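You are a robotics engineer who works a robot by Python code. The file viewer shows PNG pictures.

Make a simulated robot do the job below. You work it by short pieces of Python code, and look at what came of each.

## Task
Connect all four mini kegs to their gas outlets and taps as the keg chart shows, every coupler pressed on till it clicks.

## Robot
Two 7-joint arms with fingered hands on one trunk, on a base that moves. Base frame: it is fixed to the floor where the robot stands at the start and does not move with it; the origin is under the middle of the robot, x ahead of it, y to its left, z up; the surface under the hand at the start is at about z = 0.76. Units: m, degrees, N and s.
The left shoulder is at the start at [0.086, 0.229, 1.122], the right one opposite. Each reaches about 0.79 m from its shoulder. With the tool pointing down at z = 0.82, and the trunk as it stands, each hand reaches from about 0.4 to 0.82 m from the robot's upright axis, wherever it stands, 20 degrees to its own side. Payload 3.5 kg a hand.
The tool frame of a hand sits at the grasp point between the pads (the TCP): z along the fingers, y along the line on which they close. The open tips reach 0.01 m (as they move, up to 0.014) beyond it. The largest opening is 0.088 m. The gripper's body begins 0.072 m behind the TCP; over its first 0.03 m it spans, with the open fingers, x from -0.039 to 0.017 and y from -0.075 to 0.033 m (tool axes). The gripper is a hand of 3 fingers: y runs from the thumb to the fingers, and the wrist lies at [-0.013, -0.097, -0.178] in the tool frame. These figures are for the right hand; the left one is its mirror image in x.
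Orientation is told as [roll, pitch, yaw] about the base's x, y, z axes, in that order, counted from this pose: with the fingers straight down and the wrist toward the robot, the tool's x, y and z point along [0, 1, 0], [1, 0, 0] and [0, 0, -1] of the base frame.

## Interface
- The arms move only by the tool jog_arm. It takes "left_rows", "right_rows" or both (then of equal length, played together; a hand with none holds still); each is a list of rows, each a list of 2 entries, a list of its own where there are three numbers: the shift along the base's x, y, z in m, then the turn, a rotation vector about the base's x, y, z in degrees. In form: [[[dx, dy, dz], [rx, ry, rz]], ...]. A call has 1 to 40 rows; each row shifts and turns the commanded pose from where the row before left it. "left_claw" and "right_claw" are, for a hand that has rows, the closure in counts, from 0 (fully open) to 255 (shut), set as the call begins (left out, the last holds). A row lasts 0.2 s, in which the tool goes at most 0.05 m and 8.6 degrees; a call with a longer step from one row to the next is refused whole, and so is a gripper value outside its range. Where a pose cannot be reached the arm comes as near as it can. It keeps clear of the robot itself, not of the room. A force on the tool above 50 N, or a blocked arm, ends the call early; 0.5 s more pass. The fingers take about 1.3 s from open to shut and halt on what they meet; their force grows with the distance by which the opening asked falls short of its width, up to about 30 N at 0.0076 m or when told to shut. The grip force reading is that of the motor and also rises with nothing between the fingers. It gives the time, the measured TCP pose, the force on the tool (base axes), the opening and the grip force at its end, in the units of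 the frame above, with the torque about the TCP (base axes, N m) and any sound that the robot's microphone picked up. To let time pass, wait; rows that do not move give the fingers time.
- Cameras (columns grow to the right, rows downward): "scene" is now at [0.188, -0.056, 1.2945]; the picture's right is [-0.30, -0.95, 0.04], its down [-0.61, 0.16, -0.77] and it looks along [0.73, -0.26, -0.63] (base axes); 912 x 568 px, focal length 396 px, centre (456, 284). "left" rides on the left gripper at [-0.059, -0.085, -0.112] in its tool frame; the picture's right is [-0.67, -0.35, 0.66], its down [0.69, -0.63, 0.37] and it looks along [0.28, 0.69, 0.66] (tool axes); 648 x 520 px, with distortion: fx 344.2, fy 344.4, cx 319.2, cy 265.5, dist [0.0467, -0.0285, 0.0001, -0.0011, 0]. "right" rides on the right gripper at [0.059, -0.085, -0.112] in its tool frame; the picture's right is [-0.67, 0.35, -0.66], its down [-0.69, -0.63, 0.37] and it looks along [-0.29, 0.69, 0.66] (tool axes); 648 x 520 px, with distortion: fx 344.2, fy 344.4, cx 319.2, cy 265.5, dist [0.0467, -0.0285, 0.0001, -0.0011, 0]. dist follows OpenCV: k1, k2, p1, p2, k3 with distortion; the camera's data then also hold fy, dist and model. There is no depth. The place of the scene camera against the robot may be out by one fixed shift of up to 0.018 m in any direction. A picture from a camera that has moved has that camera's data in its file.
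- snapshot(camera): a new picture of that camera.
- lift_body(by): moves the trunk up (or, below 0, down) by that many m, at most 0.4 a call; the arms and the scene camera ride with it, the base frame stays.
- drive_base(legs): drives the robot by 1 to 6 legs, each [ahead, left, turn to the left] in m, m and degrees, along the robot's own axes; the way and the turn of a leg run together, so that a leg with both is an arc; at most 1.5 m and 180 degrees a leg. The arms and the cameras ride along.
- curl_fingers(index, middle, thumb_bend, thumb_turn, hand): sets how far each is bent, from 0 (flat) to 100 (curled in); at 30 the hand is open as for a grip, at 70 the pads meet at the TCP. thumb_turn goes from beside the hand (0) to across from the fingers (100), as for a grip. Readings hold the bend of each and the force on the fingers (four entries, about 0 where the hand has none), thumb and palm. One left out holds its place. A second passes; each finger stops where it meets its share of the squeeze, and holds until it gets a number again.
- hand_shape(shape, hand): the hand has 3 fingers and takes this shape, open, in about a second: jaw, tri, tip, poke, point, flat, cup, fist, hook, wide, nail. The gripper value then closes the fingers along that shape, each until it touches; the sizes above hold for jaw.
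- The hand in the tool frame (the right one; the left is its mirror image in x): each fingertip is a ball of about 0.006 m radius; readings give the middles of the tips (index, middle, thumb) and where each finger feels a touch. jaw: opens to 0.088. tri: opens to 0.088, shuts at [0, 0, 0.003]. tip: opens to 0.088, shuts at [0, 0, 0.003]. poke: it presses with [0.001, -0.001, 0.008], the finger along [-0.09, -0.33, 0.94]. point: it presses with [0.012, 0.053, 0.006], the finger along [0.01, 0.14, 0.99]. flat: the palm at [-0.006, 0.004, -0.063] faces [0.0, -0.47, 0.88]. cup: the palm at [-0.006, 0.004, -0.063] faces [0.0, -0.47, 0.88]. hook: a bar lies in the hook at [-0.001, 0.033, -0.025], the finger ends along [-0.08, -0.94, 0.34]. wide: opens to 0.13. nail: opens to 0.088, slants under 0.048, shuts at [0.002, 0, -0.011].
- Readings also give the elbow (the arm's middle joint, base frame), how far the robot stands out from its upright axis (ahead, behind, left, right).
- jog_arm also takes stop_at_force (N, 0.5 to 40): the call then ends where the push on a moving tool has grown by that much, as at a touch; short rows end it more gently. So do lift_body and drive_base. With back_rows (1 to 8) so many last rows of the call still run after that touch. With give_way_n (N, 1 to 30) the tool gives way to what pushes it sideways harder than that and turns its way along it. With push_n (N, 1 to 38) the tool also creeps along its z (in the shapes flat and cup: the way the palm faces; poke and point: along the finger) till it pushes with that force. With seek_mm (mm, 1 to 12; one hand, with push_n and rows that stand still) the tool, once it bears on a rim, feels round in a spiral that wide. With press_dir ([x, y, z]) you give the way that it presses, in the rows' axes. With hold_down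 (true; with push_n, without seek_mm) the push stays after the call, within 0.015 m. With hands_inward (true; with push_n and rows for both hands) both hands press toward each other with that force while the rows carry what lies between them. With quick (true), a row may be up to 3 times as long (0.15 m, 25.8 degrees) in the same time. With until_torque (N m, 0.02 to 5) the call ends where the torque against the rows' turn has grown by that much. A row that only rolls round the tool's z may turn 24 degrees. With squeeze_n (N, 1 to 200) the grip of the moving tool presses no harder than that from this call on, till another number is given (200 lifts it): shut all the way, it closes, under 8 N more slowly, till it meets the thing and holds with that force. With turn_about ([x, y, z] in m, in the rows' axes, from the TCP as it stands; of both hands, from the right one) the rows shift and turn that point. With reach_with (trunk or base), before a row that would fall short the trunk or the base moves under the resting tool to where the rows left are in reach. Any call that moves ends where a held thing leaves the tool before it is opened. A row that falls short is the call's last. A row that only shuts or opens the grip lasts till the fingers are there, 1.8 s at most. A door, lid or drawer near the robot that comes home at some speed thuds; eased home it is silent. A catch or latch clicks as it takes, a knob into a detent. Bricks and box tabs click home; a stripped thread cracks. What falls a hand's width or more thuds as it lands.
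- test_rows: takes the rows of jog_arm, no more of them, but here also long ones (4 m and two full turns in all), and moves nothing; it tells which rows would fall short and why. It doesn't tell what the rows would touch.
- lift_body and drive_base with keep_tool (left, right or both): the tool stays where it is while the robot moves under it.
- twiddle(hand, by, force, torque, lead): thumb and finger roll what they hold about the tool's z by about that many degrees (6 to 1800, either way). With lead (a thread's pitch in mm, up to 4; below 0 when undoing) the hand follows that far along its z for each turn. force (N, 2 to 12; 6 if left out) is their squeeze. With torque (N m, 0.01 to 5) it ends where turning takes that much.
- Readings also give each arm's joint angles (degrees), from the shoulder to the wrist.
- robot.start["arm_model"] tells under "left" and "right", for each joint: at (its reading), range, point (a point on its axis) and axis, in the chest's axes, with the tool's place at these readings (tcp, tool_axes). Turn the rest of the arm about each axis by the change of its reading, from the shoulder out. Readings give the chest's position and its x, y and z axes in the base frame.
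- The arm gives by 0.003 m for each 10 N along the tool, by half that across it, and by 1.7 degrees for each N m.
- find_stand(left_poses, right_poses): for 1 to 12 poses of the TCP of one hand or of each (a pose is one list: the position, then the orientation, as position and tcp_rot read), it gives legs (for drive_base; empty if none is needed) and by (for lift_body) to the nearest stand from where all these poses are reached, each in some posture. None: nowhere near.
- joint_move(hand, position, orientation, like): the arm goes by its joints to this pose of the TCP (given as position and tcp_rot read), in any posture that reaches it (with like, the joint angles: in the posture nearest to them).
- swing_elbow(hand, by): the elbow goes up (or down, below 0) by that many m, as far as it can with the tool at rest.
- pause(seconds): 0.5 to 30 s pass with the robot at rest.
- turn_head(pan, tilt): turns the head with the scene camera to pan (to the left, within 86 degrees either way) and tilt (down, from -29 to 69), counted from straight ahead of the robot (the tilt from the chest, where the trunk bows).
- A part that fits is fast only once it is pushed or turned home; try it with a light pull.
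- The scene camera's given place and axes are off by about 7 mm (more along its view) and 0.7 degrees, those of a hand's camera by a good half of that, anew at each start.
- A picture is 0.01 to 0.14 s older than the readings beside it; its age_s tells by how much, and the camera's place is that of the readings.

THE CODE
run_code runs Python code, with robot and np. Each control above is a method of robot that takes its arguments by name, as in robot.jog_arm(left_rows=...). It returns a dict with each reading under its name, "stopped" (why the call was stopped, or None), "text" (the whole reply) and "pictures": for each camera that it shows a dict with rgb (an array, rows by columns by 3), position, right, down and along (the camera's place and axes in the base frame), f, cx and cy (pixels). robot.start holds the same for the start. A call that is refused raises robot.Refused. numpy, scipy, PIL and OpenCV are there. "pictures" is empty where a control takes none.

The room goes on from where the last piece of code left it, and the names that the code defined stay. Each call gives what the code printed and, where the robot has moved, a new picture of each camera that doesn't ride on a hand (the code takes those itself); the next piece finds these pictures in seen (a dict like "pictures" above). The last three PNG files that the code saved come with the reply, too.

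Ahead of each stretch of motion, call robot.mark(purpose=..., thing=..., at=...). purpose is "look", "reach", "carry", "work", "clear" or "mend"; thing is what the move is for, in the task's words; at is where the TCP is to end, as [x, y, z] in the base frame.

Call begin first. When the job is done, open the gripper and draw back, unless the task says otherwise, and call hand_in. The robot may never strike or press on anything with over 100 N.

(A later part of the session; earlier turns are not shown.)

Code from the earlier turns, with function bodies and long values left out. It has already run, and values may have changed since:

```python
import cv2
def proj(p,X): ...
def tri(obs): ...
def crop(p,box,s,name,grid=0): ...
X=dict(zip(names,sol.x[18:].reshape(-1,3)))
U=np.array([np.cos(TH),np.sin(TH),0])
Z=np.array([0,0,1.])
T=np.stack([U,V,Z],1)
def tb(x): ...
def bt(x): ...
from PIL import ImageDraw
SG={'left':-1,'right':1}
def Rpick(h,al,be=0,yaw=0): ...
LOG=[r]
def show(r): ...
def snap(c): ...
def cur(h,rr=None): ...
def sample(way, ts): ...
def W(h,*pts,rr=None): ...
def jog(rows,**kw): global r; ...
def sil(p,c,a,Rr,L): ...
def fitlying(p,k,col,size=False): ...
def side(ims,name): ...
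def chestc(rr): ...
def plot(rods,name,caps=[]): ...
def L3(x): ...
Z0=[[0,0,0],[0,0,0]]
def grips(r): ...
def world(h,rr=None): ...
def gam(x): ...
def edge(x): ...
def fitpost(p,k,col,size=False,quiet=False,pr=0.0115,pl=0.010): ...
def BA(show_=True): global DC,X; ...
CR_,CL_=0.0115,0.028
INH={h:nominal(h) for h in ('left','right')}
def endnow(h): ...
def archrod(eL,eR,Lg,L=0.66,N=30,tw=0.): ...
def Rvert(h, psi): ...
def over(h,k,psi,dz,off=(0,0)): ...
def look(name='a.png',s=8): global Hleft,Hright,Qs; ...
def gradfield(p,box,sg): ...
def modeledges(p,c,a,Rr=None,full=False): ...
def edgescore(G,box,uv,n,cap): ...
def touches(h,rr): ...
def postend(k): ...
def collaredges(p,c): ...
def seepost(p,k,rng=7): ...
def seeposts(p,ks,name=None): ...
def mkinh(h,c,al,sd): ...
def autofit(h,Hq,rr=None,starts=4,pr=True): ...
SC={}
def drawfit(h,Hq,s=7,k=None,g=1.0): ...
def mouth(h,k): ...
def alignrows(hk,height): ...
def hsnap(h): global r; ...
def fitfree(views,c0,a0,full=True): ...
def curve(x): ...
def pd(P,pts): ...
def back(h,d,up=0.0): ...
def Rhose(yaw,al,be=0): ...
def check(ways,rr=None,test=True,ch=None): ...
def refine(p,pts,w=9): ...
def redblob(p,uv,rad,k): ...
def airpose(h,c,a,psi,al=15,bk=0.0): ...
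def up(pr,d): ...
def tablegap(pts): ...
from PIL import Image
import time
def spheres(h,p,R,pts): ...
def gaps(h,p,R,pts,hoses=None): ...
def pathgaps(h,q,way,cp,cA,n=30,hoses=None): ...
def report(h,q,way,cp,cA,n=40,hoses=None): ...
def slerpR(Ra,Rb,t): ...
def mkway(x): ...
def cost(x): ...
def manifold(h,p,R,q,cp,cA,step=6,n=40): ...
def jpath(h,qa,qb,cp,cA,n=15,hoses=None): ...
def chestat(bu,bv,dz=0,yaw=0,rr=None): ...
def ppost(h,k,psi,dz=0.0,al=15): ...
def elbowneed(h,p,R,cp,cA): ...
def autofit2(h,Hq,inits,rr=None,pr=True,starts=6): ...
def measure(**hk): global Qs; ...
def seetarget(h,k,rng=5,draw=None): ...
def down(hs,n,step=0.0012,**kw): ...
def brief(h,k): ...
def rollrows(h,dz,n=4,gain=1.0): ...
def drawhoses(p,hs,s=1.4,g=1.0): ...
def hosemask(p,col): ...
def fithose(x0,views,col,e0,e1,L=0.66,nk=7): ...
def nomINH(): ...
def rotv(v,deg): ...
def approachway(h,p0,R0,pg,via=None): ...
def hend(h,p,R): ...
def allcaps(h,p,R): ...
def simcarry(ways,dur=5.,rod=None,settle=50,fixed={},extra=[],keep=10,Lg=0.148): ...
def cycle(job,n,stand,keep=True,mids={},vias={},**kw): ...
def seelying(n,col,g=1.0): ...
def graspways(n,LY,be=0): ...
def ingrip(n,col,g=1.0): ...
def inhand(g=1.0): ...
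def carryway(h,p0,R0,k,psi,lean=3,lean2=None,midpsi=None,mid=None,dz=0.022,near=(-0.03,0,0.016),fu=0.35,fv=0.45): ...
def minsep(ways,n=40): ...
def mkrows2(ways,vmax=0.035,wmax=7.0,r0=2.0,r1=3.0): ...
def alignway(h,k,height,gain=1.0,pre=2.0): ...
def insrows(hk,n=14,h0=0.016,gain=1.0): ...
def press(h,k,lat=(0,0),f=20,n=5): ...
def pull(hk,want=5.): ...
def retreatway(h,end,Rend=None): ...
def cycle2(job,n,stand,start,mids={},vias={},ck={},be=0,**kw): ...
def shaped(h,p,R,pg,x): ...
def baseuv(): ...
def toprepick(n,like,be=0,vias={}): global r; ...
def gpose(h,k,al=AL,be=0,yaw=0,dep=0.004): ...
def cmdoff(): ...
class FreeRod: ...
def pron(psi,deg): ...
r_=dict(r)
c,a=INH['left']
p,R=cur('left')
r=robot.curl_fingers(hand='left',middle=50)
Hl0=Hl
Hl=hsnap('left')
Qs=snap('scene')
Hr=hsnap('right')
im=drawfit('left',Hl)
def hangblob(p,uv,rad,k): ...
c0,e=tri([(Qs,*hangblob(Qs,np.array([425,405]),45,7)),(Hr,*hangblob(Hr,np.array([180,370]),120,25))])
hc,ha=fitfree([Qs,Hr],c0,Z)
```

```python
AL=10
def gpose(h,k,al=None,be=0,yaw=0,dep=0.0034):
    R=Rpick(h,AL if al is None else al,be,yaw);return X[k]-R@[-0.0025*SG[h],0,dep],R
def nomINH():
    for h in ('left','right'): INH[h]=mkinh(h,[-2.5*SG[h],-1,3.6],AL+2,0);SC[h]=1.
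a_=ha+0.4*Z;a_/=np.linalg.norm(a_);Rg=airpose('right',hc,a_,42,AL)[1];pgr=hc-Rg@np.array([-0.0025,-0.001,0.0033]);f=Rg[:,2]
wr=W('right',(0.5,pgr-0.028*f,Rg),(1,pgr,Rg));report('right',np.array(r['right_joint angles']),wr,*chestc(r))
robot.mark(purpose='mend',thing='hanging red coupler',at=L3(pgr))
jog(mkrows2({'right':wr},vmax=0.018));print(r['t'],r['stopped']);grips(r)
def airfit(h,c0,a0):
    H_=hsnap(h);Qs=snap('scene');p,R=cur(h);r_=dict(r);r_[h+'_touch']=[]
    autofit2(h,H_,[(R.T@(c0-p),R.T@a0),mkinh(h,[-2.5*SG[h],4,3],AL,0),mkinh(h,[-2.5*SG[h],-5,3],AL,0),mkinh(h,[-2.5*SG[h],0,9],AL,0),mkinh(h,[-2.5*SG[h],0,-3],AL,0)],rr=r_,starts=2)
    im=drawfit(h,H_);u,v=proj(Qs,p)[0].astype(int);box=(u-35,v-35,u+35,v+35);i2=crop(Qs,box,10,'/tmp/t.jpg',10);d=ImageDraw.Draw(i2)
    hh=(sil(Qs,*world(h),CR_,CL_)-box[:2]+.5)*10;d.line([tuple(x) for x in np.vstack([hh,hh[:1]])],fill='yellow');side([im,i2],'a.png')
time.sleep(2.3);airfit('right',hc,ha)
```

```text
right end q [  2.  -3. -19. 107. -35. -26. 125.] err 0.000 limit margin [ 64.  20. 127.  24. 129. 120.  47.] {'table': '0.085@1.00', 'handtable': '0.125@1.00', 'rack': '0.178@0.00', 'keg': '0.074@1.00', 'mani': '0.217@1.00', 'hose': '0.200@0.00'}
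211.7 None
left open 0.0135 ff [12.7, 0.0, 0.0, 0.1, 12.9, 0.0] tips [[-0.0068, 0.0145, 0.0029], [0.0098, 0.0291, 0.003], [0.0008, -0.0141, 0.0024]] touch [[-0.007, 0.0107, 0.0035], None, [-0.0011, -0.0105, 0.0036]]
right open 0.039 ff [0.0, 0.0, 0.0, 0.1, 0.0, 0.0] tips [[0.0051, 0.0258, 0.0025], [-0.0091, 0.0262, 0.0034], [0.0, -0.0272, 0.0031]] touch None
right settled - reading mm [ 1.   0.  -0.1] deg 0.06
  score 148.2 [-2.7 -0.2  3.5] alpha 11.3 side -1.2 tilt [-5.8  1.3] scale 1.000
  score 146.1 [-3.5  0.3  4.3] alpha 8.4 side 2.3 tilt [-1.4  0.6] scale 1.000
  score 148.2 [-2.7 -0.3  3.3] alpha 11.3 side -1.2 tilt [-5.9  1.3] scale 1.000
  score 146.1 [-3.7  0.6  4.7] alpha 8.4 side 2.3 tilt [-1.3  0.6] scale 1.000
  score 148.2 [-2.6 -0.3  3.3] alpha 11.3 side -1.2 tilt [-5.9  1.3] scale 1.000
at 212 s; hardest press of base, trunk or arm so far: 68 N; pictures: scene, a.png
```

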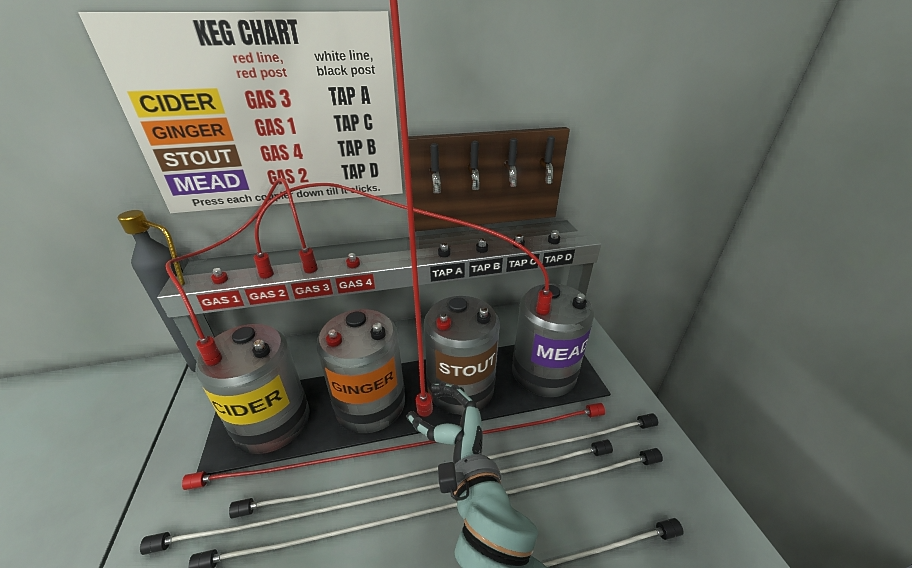

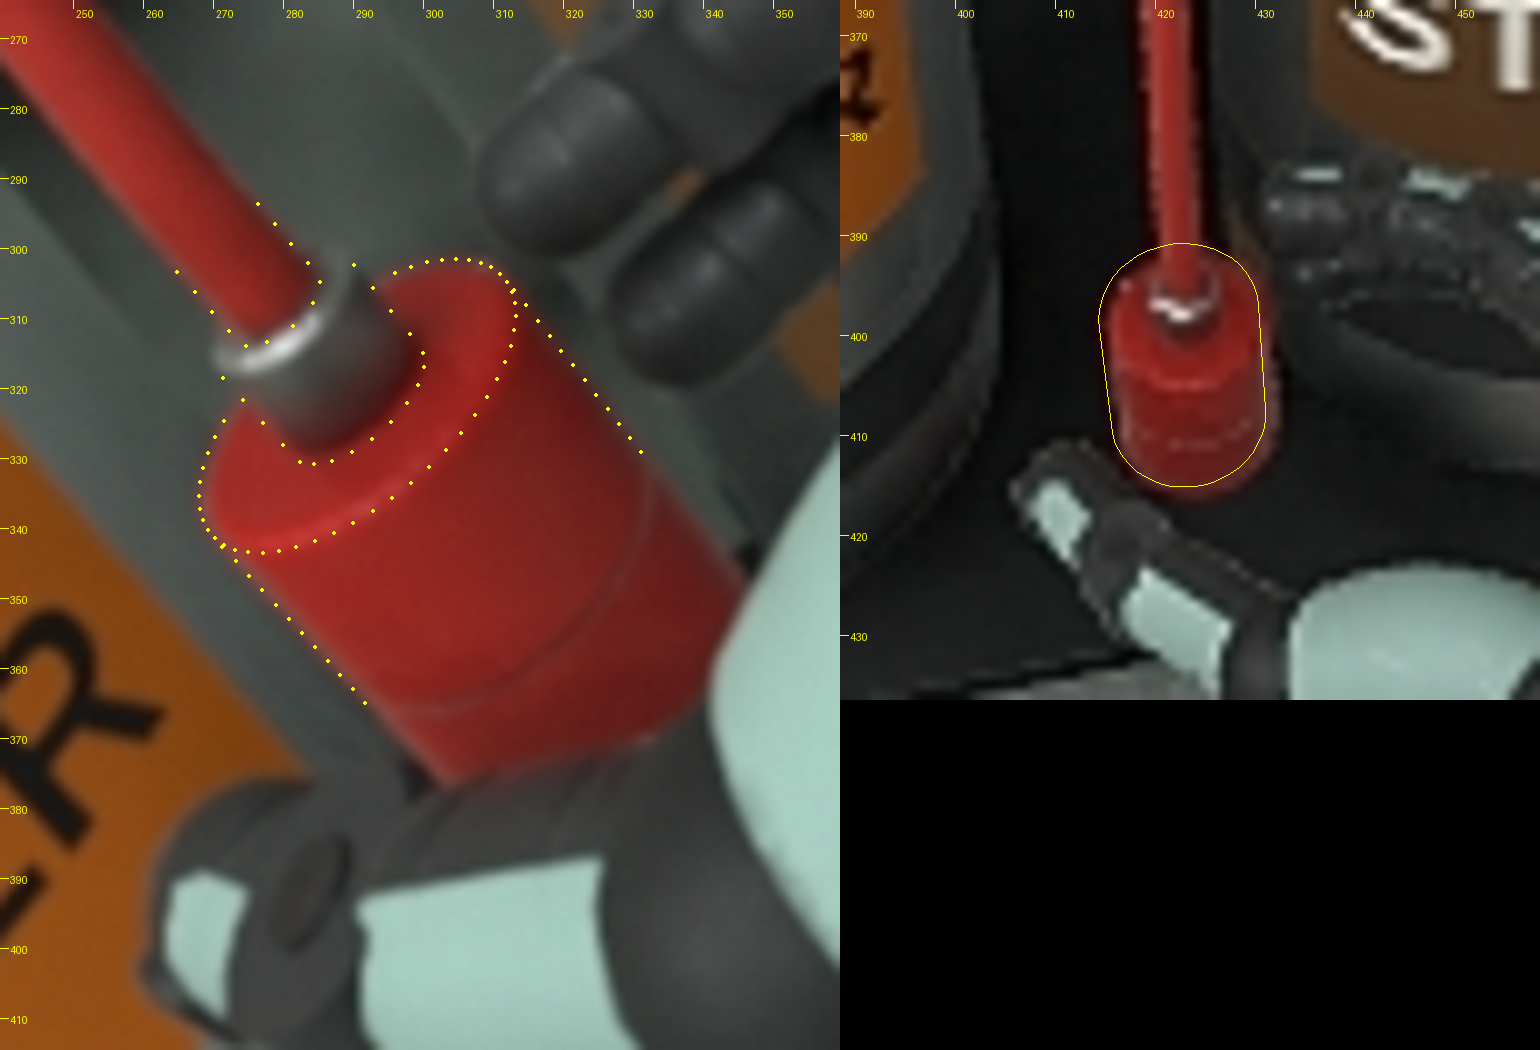

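```python
jog({'right_rows':[Z0]*7},right_claw=255,squeeze_n=22);print(r['t'],r['stopped']);grips(r)
Hr=hsnap('right');Hl=hsnap('left')
autofit2('right',Hr,[INH['right'],mkinh('right',[-2.5,-1,4],16,0)],starts=3);autofit2('left',Hl,[INH['left']],starts=3)
side([drawfit('left',Hl),drawfit('right',Hr)],'a.png')
```

```text
213.8 None
left open 0.0135 ff [12.6, 0.0, 0.0, 0.1, 12.7, 0.0] tips [[-0.0068, 0.0145, 0.0029], [0.0098, 0.0291, 0.003], [0.0004, -0.013, 0.002]] touch [[-0.0073, 0.0114, 0.004], None, [-0.0013, -0.0095, 0.0029]]
right open 0.0164 ff [13.6, 7.4, 0.0, 0.1, 20.4, 0.0] tips [[0.0048, 0.0151, 0.0031], [-0.0099, 0.016, 0.0029], [0.0001, -0.0134, 0.0015]] touch [[0.0054, 0.0119, 0.0041], [-0.0101, 0.0117, 0.0033], [0.0002, -0.0099, 0.0028]]
right settled - reading mm [ 1.   0.  -0.1] deg 0.16
left settled - reading mm [-0.3 -2.   1. ] deg 0.13
  score 148.3 [-2.4  1.3  0.5] alpha 13.6 side 1.1 tilt [-5.9 -1.9] scale 1.000
  score 148.3 [-2.4  1.3  0.4] alpha 13.6 side 1.1 tilt [-5.9 -2. ] scale 1.000
  score 194.3 [-1.7  1.3  9.4] alpha 38.2 side -8.3 tilt [-34.4 -33.5] scale 0.990
at 214 s; hardest press of base, trunk or arm so far: 68 N; pictures: scene, a.png
```

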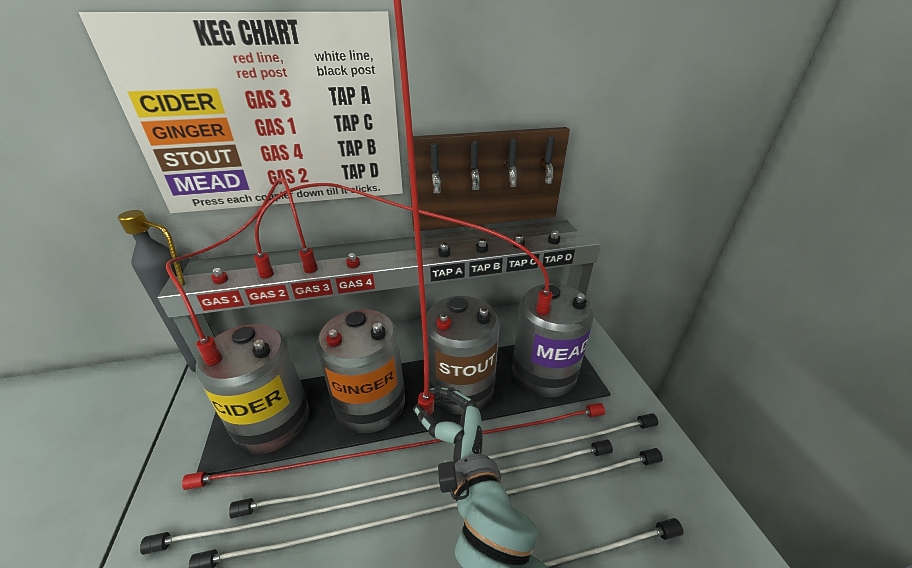

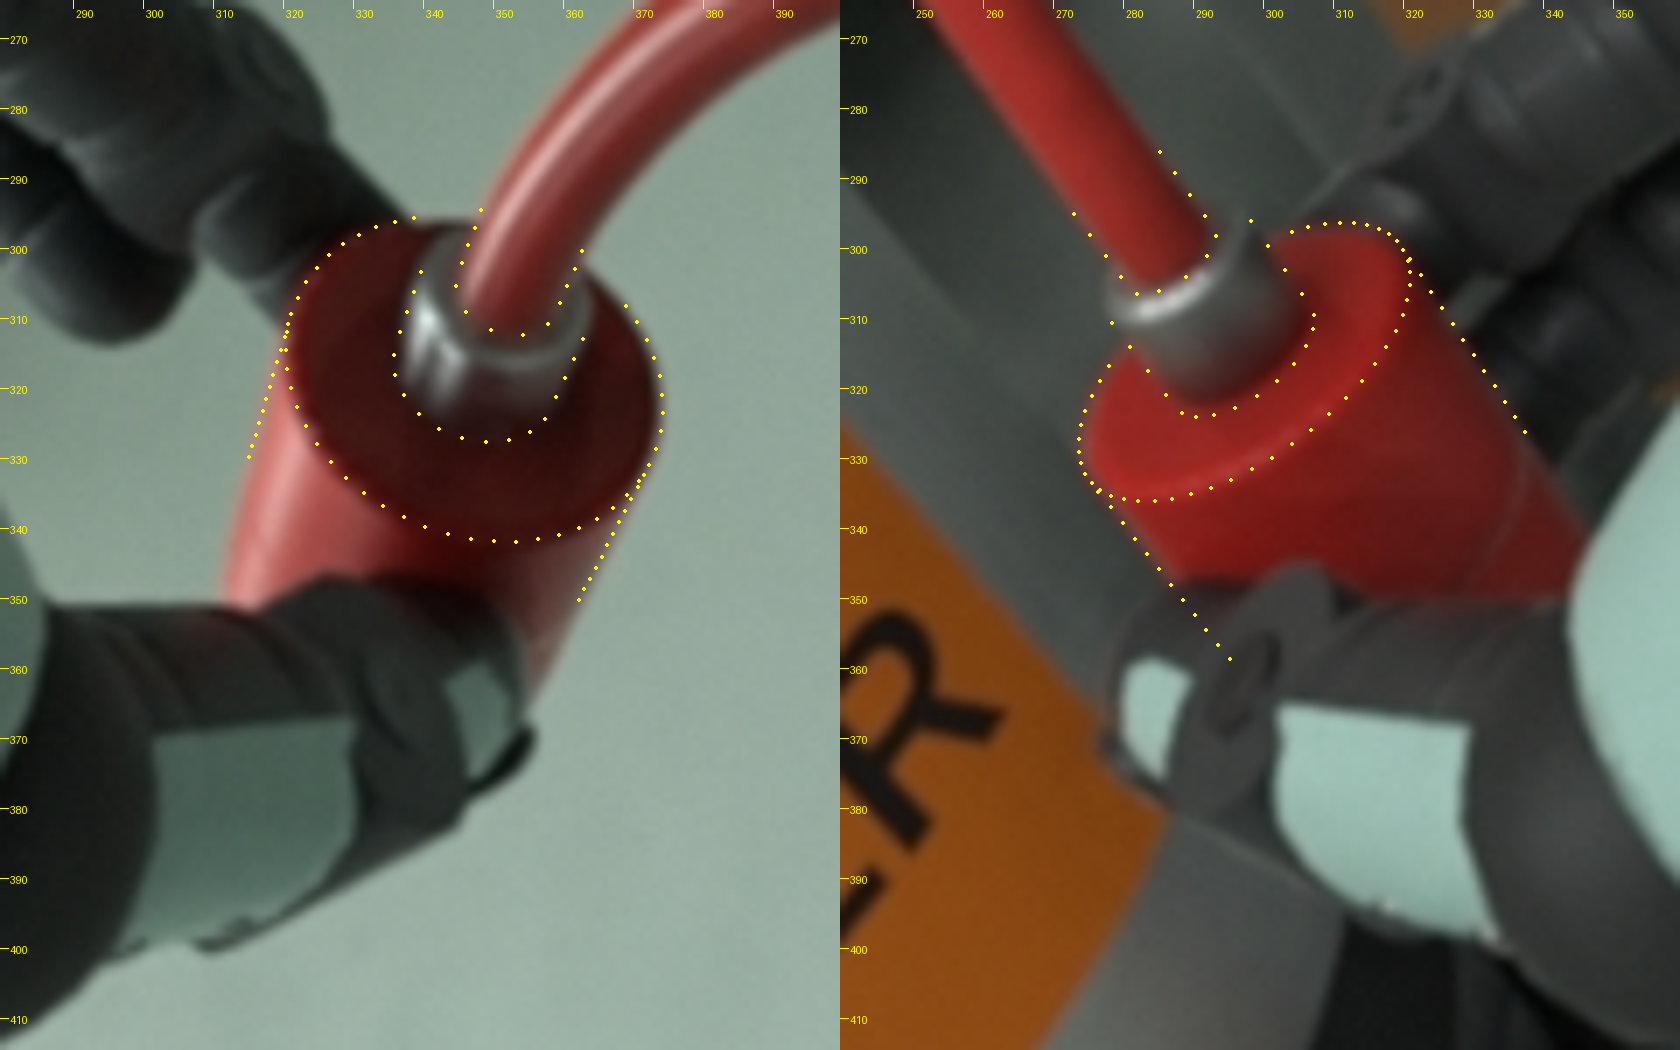

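```python
cp,cA=chestc(r);pl,Rl=cur('left');pr_,Rr_=cur('right')
RL=Rpick('left',AL);RR=Rpick('right',AL)
wl=[(0,pl,Rl),(0.3,bt([0.69,0.09,1.48]),slerpR(Rl,RL,0.15)),(0.6,bt([0.66,0.25,1.22]),slerpR(Rl,RL,0.5)),(0.85,bt([0.59,0.365,0.94]),slerpR(Rl,RL,0.88)),(1,bt([0.55,0.39,0.80]),RL)]
wr=[(0,pr_,Rr_),(0.3,bt([0.645,-0.12,0.905]),slerpR(Rr_,RR,0.3)),(0.6,bt([0.60,-0.225,0.86]),slerpR(Rr_,RR,0.62)),(0.85,bt([0.565,-0.272,0.82]),slerpR(Rr_,RR,0.9)),(1,bt([0.555,-0.28,0.795]),RR)]
cw={'left':wl,'right':wr}
for h in cw: report(h,np.array(r[h+'_joint angles']),cw[h],cp,cA)
ts=np.linspace(0,1,11);S_={h:sample(w,ts) for h,w in cw.items()}
for i in range(11):
    e={h:hend(h,S_[h][0][i],S_[h][1][i].as_matrix()) for h in cw};d=e['right'][0]-e['left'][0];n=np.linalg.norm(d)
    print(i,round(n,3),'bend left %.0f right %.0f'%(np.degrees(np.arccos(e['left'][1]@d/n)),np.degrees(np.arccos(-e['right'][1]@d/n))))
rows=mkrows2(cw,vmax=0.04,wmax=7,r0=3,r1=4);print(len(rows['left_rows']),robot.test_rows(**rows)['text'].split('\n')[0])
```

```text
left end q [ 43.  76. -81. 122.  29. -68. 106.] err 0.000 limit margin [ 50.  60.  66.   0. 116.  67.  66.] {'table': '0.150@1.00', 'handtable': '0.026@1.00', 'rack': '1.000@0.00', 'keg': '0.139@0.82', 'mani': '0.269@0.74', 'hose': '0.158@0.74'}
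right end q [ 18.  72. -48. 120.  33. -69.  84.] err 0.000 limit margin [ 70.  25.  99.  22. 124.  95.  36.] {'table': '0.083@0.00', 'handtable': '0.021@1.00', 'rack': '-0.066@0.79', 'keg': '0.070@0.13', 'mani': '0.216@0.00', 'hose': '0.165@0.36'}
0 0.649 bend left 52 right 11
1 0.631 bend left 53 right 5
2 0.605 bend left 54 right 3
3 0.58 bend left 53 right 5
4 0.56 bend left 55 right 5
5 0.554 bend left 53 right 4
6 0.562 bend left 50 right 3
7 0.576 bend left 47 right 3
8 0.6 bend left 41 right 3
9 0.619 bend left 35 right 3
10 0.631 bend left 30 right 4
28 every row is in reach
at 214 s; hardest press of base, trunk or arm so far: 68 N; pictures: scene
```

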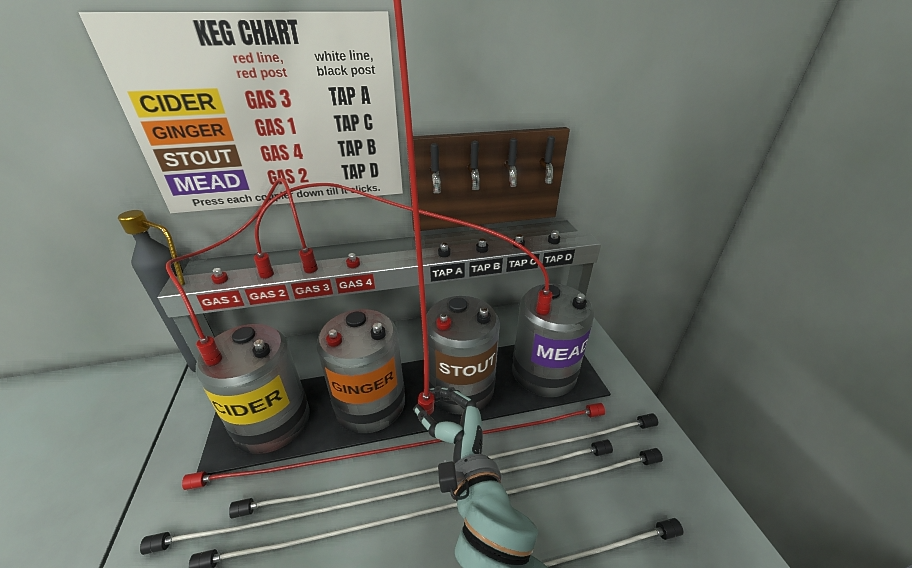

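```python
q0=np.array(r['right_joint angles']);print(q0,np.round(tb(r['right_elbow']),3),r['stands out'])
for tgt in ((0.66,-0.05,0.92),(0.66,-0.10,0.90),(0.68,-0.12,0.90),(0.62,-0.10,0.88),(0.68,-0.18,0.90)):
    for fr_ in (0.0,0.3,0.6):
        for nm,Rt in (('pick',slerpR(Rr_,RR,fr_)),('bend',rotv(-U,90*fr_)@Rr_)):
            if fr_==0 and nm=='bend': continue
            w=[(0,pr_,Rr_),(1,bt(tgt),Rt)];g,Q,E,_,_=pathgaps('right',q0,w,cp,cA,12);print(tgt,fr_,nm,np.round(Q[-1]),'rack %.3f table %.3f keg %.3f'%(g['rack'].min(),g['table'].min(),g['keg'].min()),np.round(hend('right',*w[-1][1:])[1],2))
```

```text
[  3.6   1.7 -22.1 107.  -39.5 -30.7 135.6] [ 0.198 -0.156  0.893] [0.584, 0.257, 0.348, 0.318]
(0.66, -0.05, 0.92) 0.0 pick [  0.   8. -20. 110. -36. -28. 136.] rack 0.193 table 0.081 keg 0.074 [-0.1  -0.03  0.99]
(0.66, -0.05, 0.92) 0.3 pick [ 13.  26. -28. 119.   2. -59. 115.] rack 0.104 table 0.083 keg 0.068 [0.07 0.4  0.92]
(0.66, -0.05, 0.92) 0.3 bend [  5.  15. -27. 114. -34. -43. 121.] rack 0.160 table 0.083 keg 0.074 [-0.1   0.42  0.9 ]
(0.66, -0.05, 0.92) 0.6 pick [ 26.  30. -31. 120.  29. -89.  99.] rack 0.097 table 0.083 keg 0.061 [0.14 0.77 0.63]
(0.66, -0.05, 0.92) 0.6 bend [  9.  19. -33. 115. -33. -56. 104.] rack 0.141 table 0.083 keg 0.074 [-0.1   0.78  0.61]
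(0.66, -0.1, 0.9) 0.0 pick [ -1.  13. -16. 108. -36. -22. 138.] rack 0.161 table 0.071 keg 0.067 [-0.1  -0.03  0.99]
(0.66, -0.1, 0.9) 0.3 pick [ 10.  36. -27. 117.   2. -50. 118.] rack 0.059 table 0.083 keg 0.065 [0.07 0.4  0.92]
(0.66, -0.1, 0.9) 0.3 bend [  2.  21. -22. 112. -35. -36. 124.] rack 0.126 table 0.083 keg 0.067 [-0.1   0.42  0.9 ]
(0.66, -0.1, 0.9) 0.6 pick [ 24.  42. -32. 119.  30. -78. 100.] rack 0.041 table 0.083 keg 0.056 [0.14 0.77 0.63]
(0.66, -0.1, 0.9) 0.6 bend [  6.  26. -29. 114. -34. -49. 108.] rack 0.104 table 0.083 keg 0.067 [-0.1   0.78  0.61]
(0.68, -0.12, 0.9) 0.0 pick [  2.  16. -14. 105. -33. -21. 139.] rack 0.146 table 0.068 keg 0.051 [-0.1  -0.03  0.99]
(0.68, -0.12, 0.9) 0.3 pick [ 13.  39. -27. 114.   4. -47. 119.] rack 0.045 table 0.083 keg 0.049 [0.07 0.4  0.92]
(0.68, -0.12, 0.9) 0.3 bend [  5.  23. -21. 109. -33. -34. 125.] rack 0.112 table 0.082 keg 0.051 [-0.1   0.42  0.9 ]
(0.68, -0.12, 0.9) 0.6 pick [ 27.  46. -33. 115.  32. -72. 100.] rack 0.026 table 0.083 keg 0.039 [0.14 0.77 0.63]
(0.68, -0.12, 0.9) 0.6 bend [  9.  29. -28. 111. -32. -47. 109.] rack 0.090 table 0.083 keg 0.051 [-0.1   0.78  0.61]
(0.62, -0.1, 0.88) 0.0 pick [ -9.  10. -15. 110. -45. -15. 140.] rack 0.179 table 0.059 keg 0.074 [-0.1  -0.03  0.99]
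(0.62, -0.1, 0.88) 0.3 pick [  2.  35. -28. 121.  -5. -47. 119.] rack 0.059 table 0.083 keg 0.074 [0.07 0.4  0.92]
(0.62, -0.1, 0.88) 0.3 bend [ -6.  19. -22. 114. -45. -31. 127.] rack 0.136 table 0.079 keg 0.074 [-0.1   0.42  0.9 ]
(0.62, -0.1, 0.88) 0.6 pick [ 16.  42. -33. 125.  24. -77. 102.] rack 0.037 table 0.083 keg 0.074 [0.14 0.77 0.63]
(0.62, -0.1, 0.88) 0.6 bend [ -2.  25. -30. 117. -43. -46. 111.] rack 0.108 table 0.083 keg 0.074 [-0.1   0.78  0.61]
(0.68, -0.18, 0.9) 0.0 pick [  1.  24. -10. 104. -28. -16. 140.] rack 0.103 table 0.073 keg 0.054 [-0.1  -0.03  0.99]
(0.68, -0.18, 0.9) 0.3 pick [ 10.  49. -24. 112.   6. -38. 121.] rack 0.002 table 0.083 keg 0.052 [0.07 0.4  0.92]
(0.68, -0.18, 0.9) 0.3 bend [  3.  31. -16. 108. -30. -28. 127.] rack 0.072 table 0.083 keg 0.054 [-0.1   0.42  0.9 ]
(0.68, -0.18, 0.9) 0.6 pick [ 25.  59. -34. 114.  35. -60. 100.] rack -0.020 table 0.083 keg 0.050 [0.14 0.77 0.63]
(0.68, -0.18, 0.9) 0.6 bend [  6.  37. -23. 111. -30. -41. 113.] rack 0.049 table 0.083 keg 0.053 [-0.1   0.78  0.61]
at 214 s; hardest press of base, trunk or arm so far: 68 N; pictures: none, as the robot has not moved
```

```python
RRt=rotv(-U,52)@Rr_
wl=[(0,pl,Rl),(0.3,bt([0.70,0.14,1.47]),slerpR(Rl,RL,0.12)),(0.6,bt([0.685,0.32,1.2]),slerpR(Rl,RL,0.38)),(0.85,bt([0.615,0.41,0.92]),slerpR(Rl,RL,0.8)),(1,bt([0.555,0.415,0.802]),RL)]
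wr=[(0,pr_,Rr_),(0.3,bt([0.665,-0.05,0.92]),slerpR(Rr_,RRt,0.25)),(0.6,bt([0.66,-0.085,0.91]),slerpR(Rr_,RRt,0.6)),(1,bt([0.655,-0.11,0.895]),RRt)]
cw={'left':wl,'right':wr}
for h in cw: report(h,np.array(r[h+'_joint angles']),cw[h],cp,cA)
S_={h:sample(w,ts) for h,w in cw.items()}
print([round(np.linalg.norm(hend('left',S_['left'][0][i],S_['left'][1][i].as_matrix())[0]-hend('right',S_['right'][0][i],S_['right'][1][i].as_matrix())[0]),3) for i in range(11)])
rod=archrod(hend('left',pl,Rl),hend('right',pr_,Rr_),0.145)
rod,tr,caps=simcarry(cw,rod=rod,settle=60);plot([rod.x]+tr[2::2],'a.png',caps)
rows=mkrows2(cw,vmax=0.04,wmax=7,r0=3,r1=4);print(len(rows['left_rows']),robot.test_rows(**rows)['text'].split('\n')[0])
```

```text
left end q [ 47.  79. -86. 120.  26. -62. 106.] err 0.000 limit margin [ 50.  52.  61.   6. 138.  89.  62.] {'table': '0.152@1.00', 'handtable': '0.028@1.00', 'rack': '1.000@0.00', 'keg': '0.137@0.77', 'mani': '0.239@0.72', 'hose': '0.143@0.69'}
right end q [  5.  27. -28. 115. -35. -47. 111.] err 0.000 limit margin [ 69.  25. 119.  29. 124. 117.  36.] {'table': '0.083@0.00', 'handtable': '0.109@1.00', 'rack': '0.097@1.00', 'keg': '0.069@0.44', 'mani': '0.216@0.00', 'hose': '0.177@0.92'}
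[np.float64(0.649), np.float64(0.624), np.float64(0.588), np.float64(0.55), np.float64(0.51), np.float64(0.479), np.float64(0.464), np.float64(0.459), np.float64(0.473), np.float64(0.494), np.float64(0.513)]
27 every row is in reach
at 214 s; hardest press of base, trunk or arm so far: 68 N; pictures: scene, a.png
```

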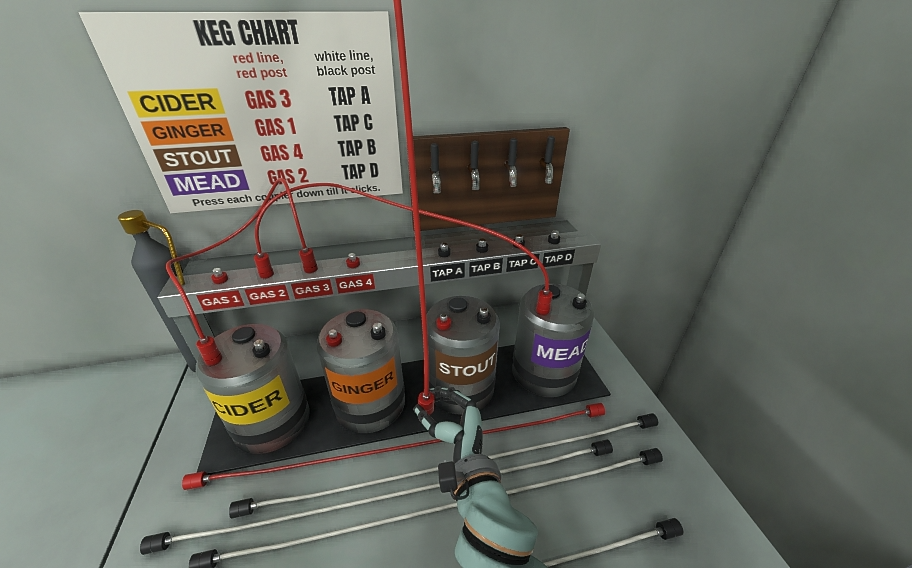

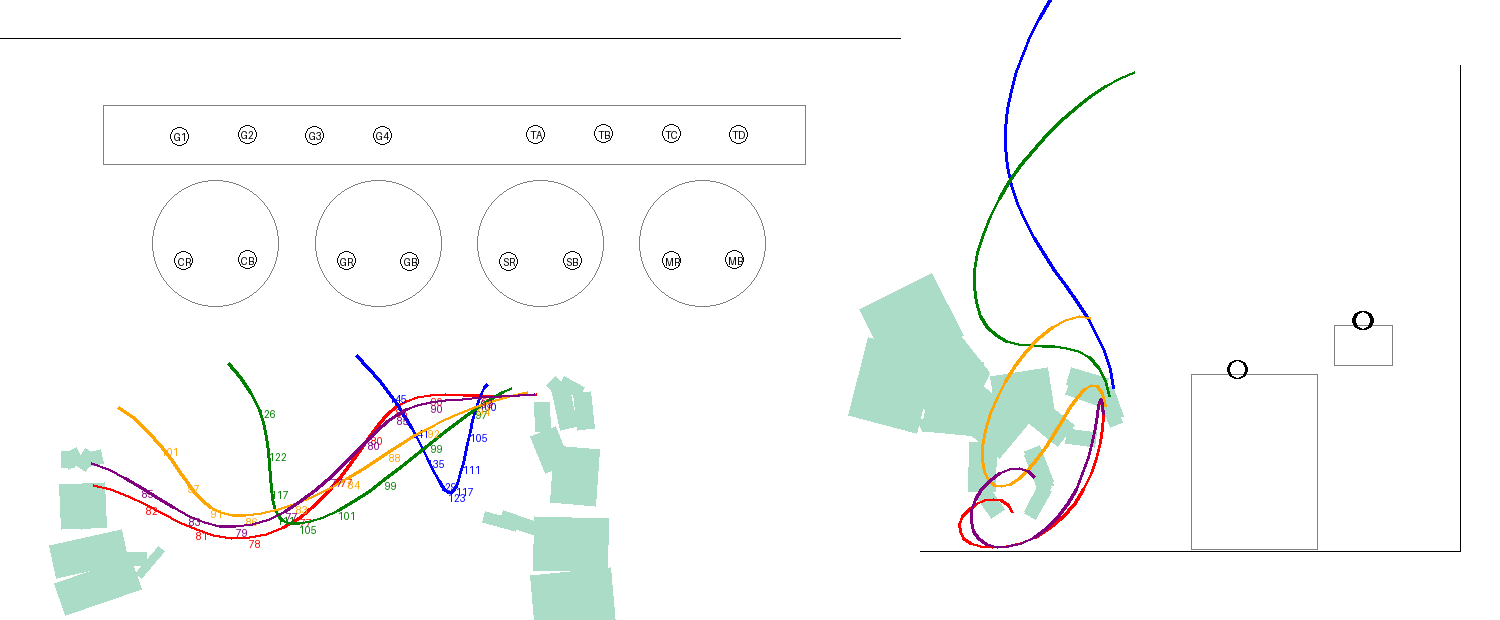

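```python
wl=[(0,pl,Rl),(0.3,bt([0.70,0.19,1.49]),slerpR(Rl,RL,0.12)),(0.6,bt([0.68,0.40,1.22]),slerpR(Rl,RL,0.38)),(0.85,bt([0.615,0.45,0.93]),slerpR(Rl,RL,0.8)),(1,bt([0.562,0.42,0.805]),RL)]
cw['left']=wl;report('left',np.array(r['left_joint angles']),wl,cp,cA)
rows=mkrows2(cw,vmax=0.04,wmax=7,r0=3,r1=5);tx=robot.test_rows(**rows)['text'].split('\n')[0];print(len(rows['left_rows']),tx)
if tx.startswith('every row'):
    robot.mark(purpose='mend',thing='red gas line: lay the left coupler down to grip it anew',at=L3(wl[-1][1]))
    jog(rows);show(r);grips(r)
    Hr=hsnap('right');Hl=hsnap('left')
    autofit2('right',Hr,[INH['right'],mkinh('right',[-2.5,1,-2],14,0),mkinh('right',[-2.5,0,3],14,0)],starts=3);autofit2('left',Hl,[INH['left'],mkinh('left',[0,0,7],25,0),mkinh('left',[0,0,9],40,8)],starts=3)
    side([drawfit('left',Hl),drawfit('right',Hr)],'a.png');side([Image.fromarray(Hl['rgb']),Image.fromarray(Hr['rgb'])],'b.png')
```

```text
left end q [ 51.  80. -89. 119.  27. -60. 106.] err 0.000 limit margin [ 50.  39.  58.  11. 137. 101.  57.] {'table': '0.155@1.00', 'handtable': '0.031@1.00', 'rack': '1.000@0.00', 'keg': '0.169@0.85', 'mani': '0.250@0.74', 'hose': '0.185@0.72'}
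29 every row is in reach
t 220.8 stopped None
left uvz [0.5613 0.4229 0.8041] rot [10.5, 0.0, -17.7] F [-0.3 -1.8  0.1] open 0.0114 grip 11.6 elbow [0.32  0.592 1.165] q [51.1, 80.3, -89.0, 119.0, 27.3, -60.3, 105.4]
right uvz [ 0.6547 -0.1111  0.894 ] rot [40.3, -38.7, -49.5] F [-0.4  0.5 -0.2] open 0.0164 grip 21.7 elbow [ 0.204 -0.286  0.917] q [4.7, 27.7, -28.3, 114.9, -34.5, -46.9, 111.2]
   left joints allow a turn about the tool's z of: [60.0, -60.0]
   right joints allow a turn about the tool's z of: [60.0, -180.0]
   trunk travel left (down, up): [-0.274, 0.18]
   robot x, y, heading: [0.1597, 0.0372, -17.5]
   stands out: [0.537, 0.257, 0.569, 0.453]
   chest position: [0.1719, 0.0131, 1.1981]
   hardest press of base, trunk or arm so far: 68 N
   stops so far: 3
left open 0.0114 ff [11.7, 0.1, 0.1, 0.0, 11.1, 0.0] tips [[-0.0068, 0.0145, 0.0029], [0.0098, 0.0291, 0.003], [-0.0005, -0.0128, 0.001]] touch [[-0.0062, 0.0112, 0.0036], None, [-0.0013, -0.01, 0.0021]]
right open 0.0164 ff [13.1, 8.5, 0.1, 0.0, 21.1, 0.0] tips [[0.0048, 0.0151, 0.0031], [-0.0089, 0.0165, 0.0026], [-0.0009, -0.0129, 0.0017]] touch [[0.0052, 0.012, 0.0032], [-0.0091, 0.0125, 0.0033], [-0.0004, -0.0099, 0.0014]]
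right settled - reading mm [0.4 1.2 0.3] deg 0.09
left settled - reading mm [ 1.5 -0.7  1.2] deg 0.19
  score 159.4 [-2.6  1.5  0.3] alpha 12.9 side -0.2 tilt [-6.5 44.3] scale 0.998
  score 159.4 [-2.5  1.5  0.3] alpha 13.2 side -0.4 tilt [-6.8 44.3] scale 0.998
  score 159.4 [-2.5  1.5  0.3] alpha 13.2 side -0.4 tilt [-6.7 44.3] scale 0.998
  score 178.3 [-2.6  0.8  9.7] alpha 31.6 side -10.5 tilt [-10.6 -52.5] scale 0.970
  score 178.1 [-2.7  0.7  9.5] alpha 31.4 side -10.4 tilt [-10.5 -52.6] scale 0.970
  score 115.2 [-2.6 -1.3  8.1] alpha 40.8 side 13.8 tilt [ 13.5 -48.1] scale 1.004
at 221 s; hardest press of base, trunk or arm so far: 68 N; pictures: scene, a.png, b.png
```

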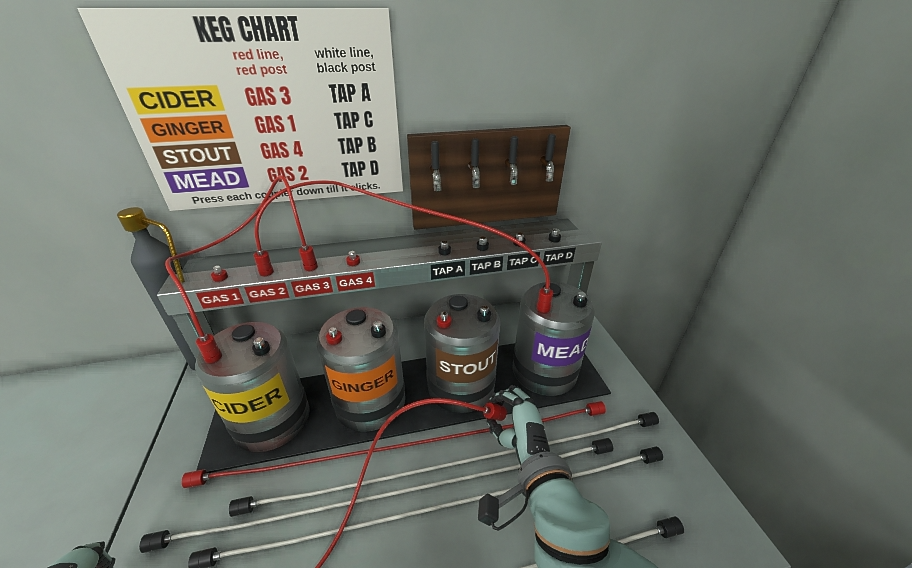

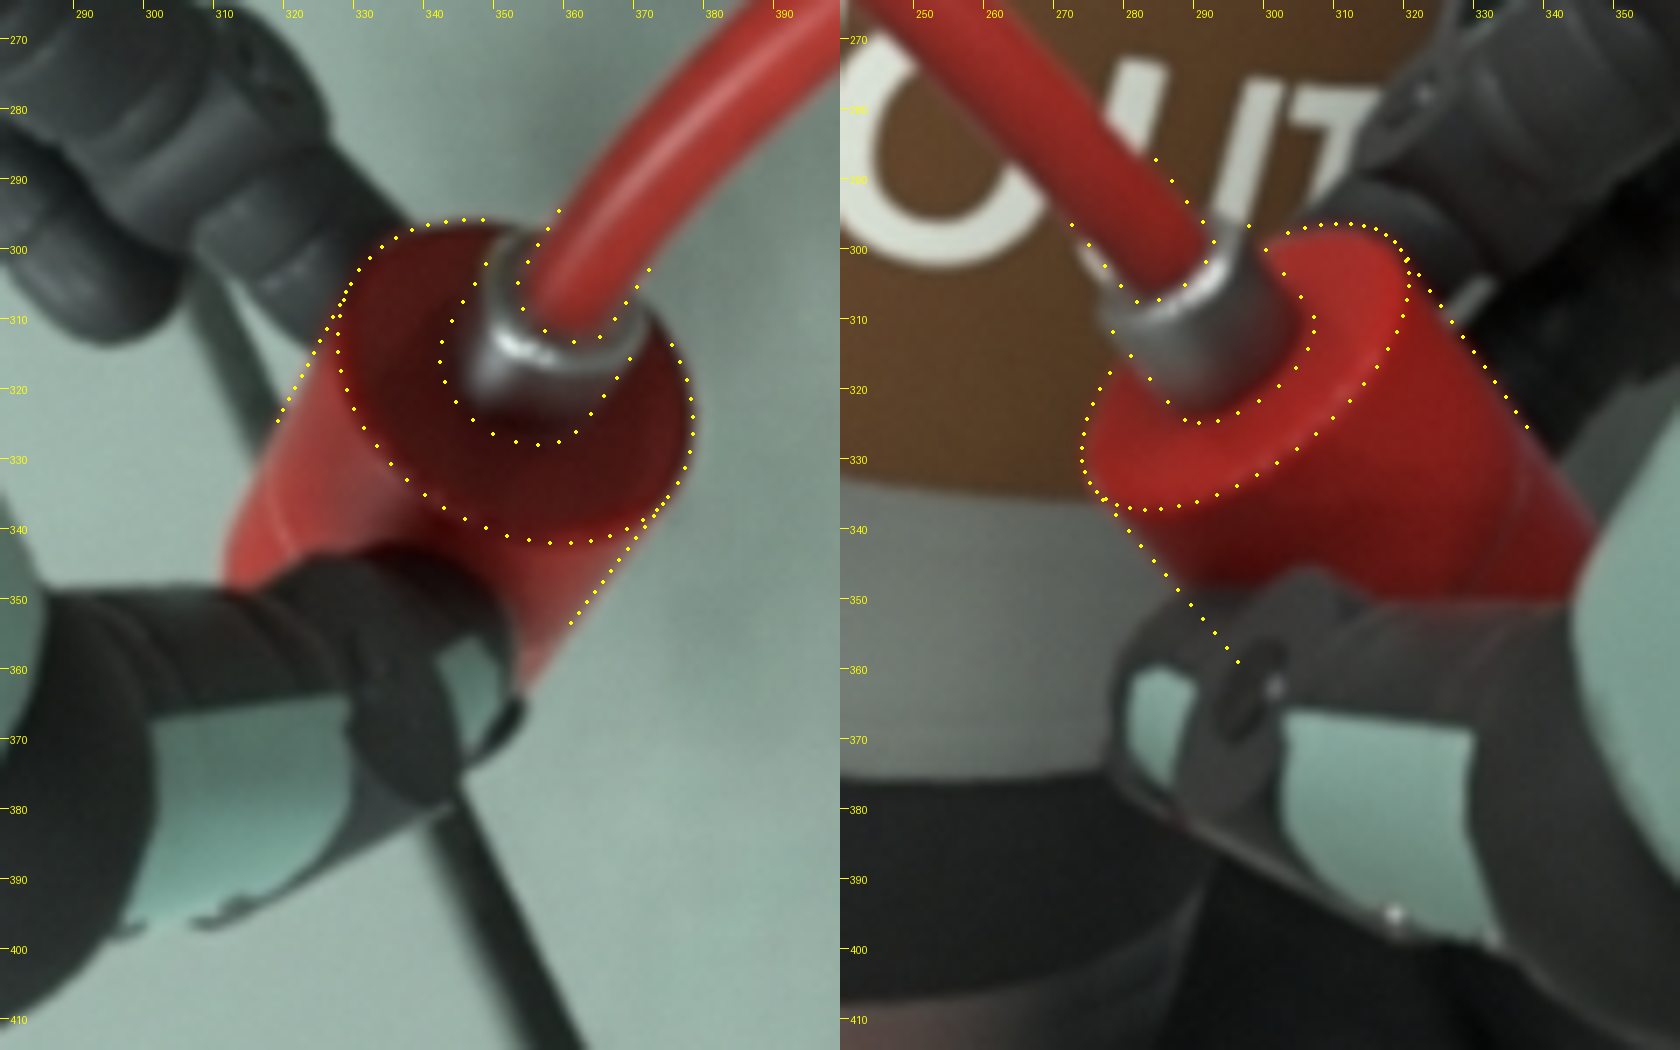

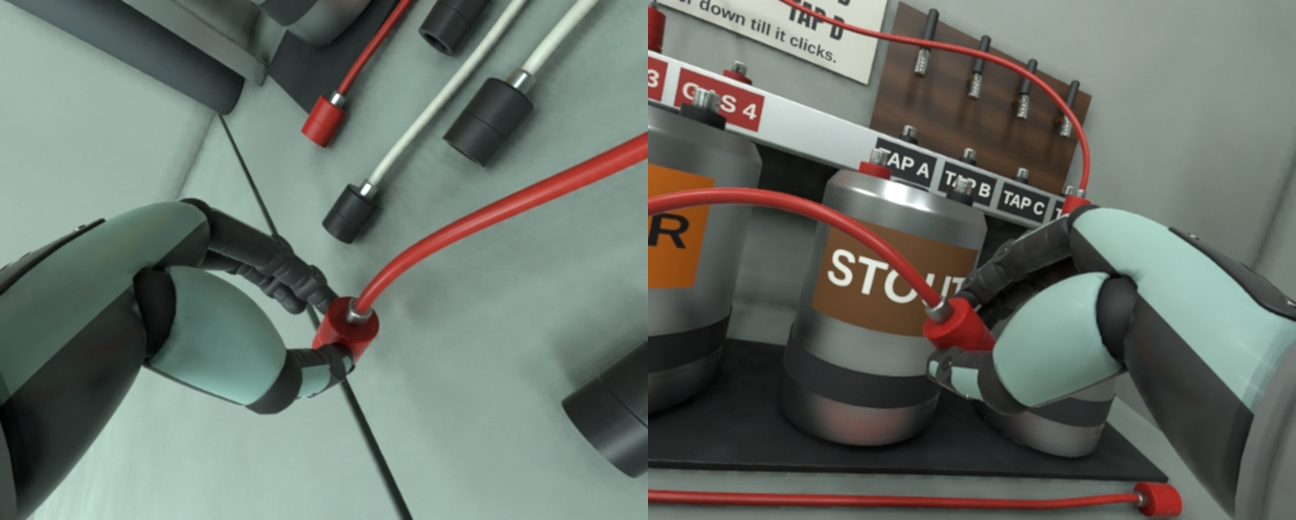

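```python
jog({'left_rows':[[[0,0,-z_],[0,0,0]] for z_ in (0.008,0.007,0.004)]});print(r['stopped'],r['left_ft_force'])
jog({'left_rows':[Z0]*2+[[[0,0,-0.003],[0,0,0]]]*2+[Z0]},left_claw=140);print(r['t'],r['stopped'],r['left_ft_force'],r['left_shape']);grips(r)
time.sleep(1);Hl=hsnap('left');pt,R=cur('left');print(np.round(tb(pt),4))
uv=hangblob(Hl,np.array([340,340]),90,25);print(uv);X['L4']=pt*[1,1,0]+0.772*Z
m,x=fitlying(Hl,'L4','red');print('in tool',np.round(R.T@(m[0]-pt)*1000,1))
box=(250,235,420,415);im=crop((255*(Hl['rgb']/255.)**0.8).astype(np.uint8),box,6,'/tmp/t.jpg',20);d=ImageDraw.Draw(im)
for x_,y_ in (modeledges(Hl,m[0],-m[1],full=True)[0]-box[:2]+.5)*6: d.ellipse([x_-1.5,y_-1.5,x_+1.5,y_+1.5],fill='yellow')
im.save('a.png')
```

```text
None [0.0, 0.3, 1.4]
223.7 None [0.3, 0.6, -1.0] jaw
left open 0.0395 ff [0.0, 0.0, 0.1, 0.1, 0.1, 0.0] tips [[-0.005, 0.0255, 0.0044], [0.0094, 0.0265, 0.0028], [-0.0001, -0.0259, 0.0024]] touch None
right open 0.016 ff [13.1, 7.7, 0.0, 0.0, 20.1, 0.0] tips [[0.0048, 0.0151, 0.0031], [-0.0088, 0.0153, 0.003], [0.0009, -0.0134, 0.0014]] touch [[0.0051, 0.0121, 0.0031], [-0.0071, 0.0117, 0.0033], [0.0003, -0.0093, 0.0016]]
left settled - reading mm [ 0.4 -0.3 -0.3] deg 0.10
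[0.5622 0.4241 0.7795]
[294.95238095 102.40388007]
L4 du,dv mm, yaw, R, L [ 1.57 -0.33 -3.97 11.5  28.  ] n 17 med 0.61
in tool [-1.7  1.6  7.3]
at 224 s; hardest press of base, trunk or arm so far: 68 N; pictures: scene, a.png
```

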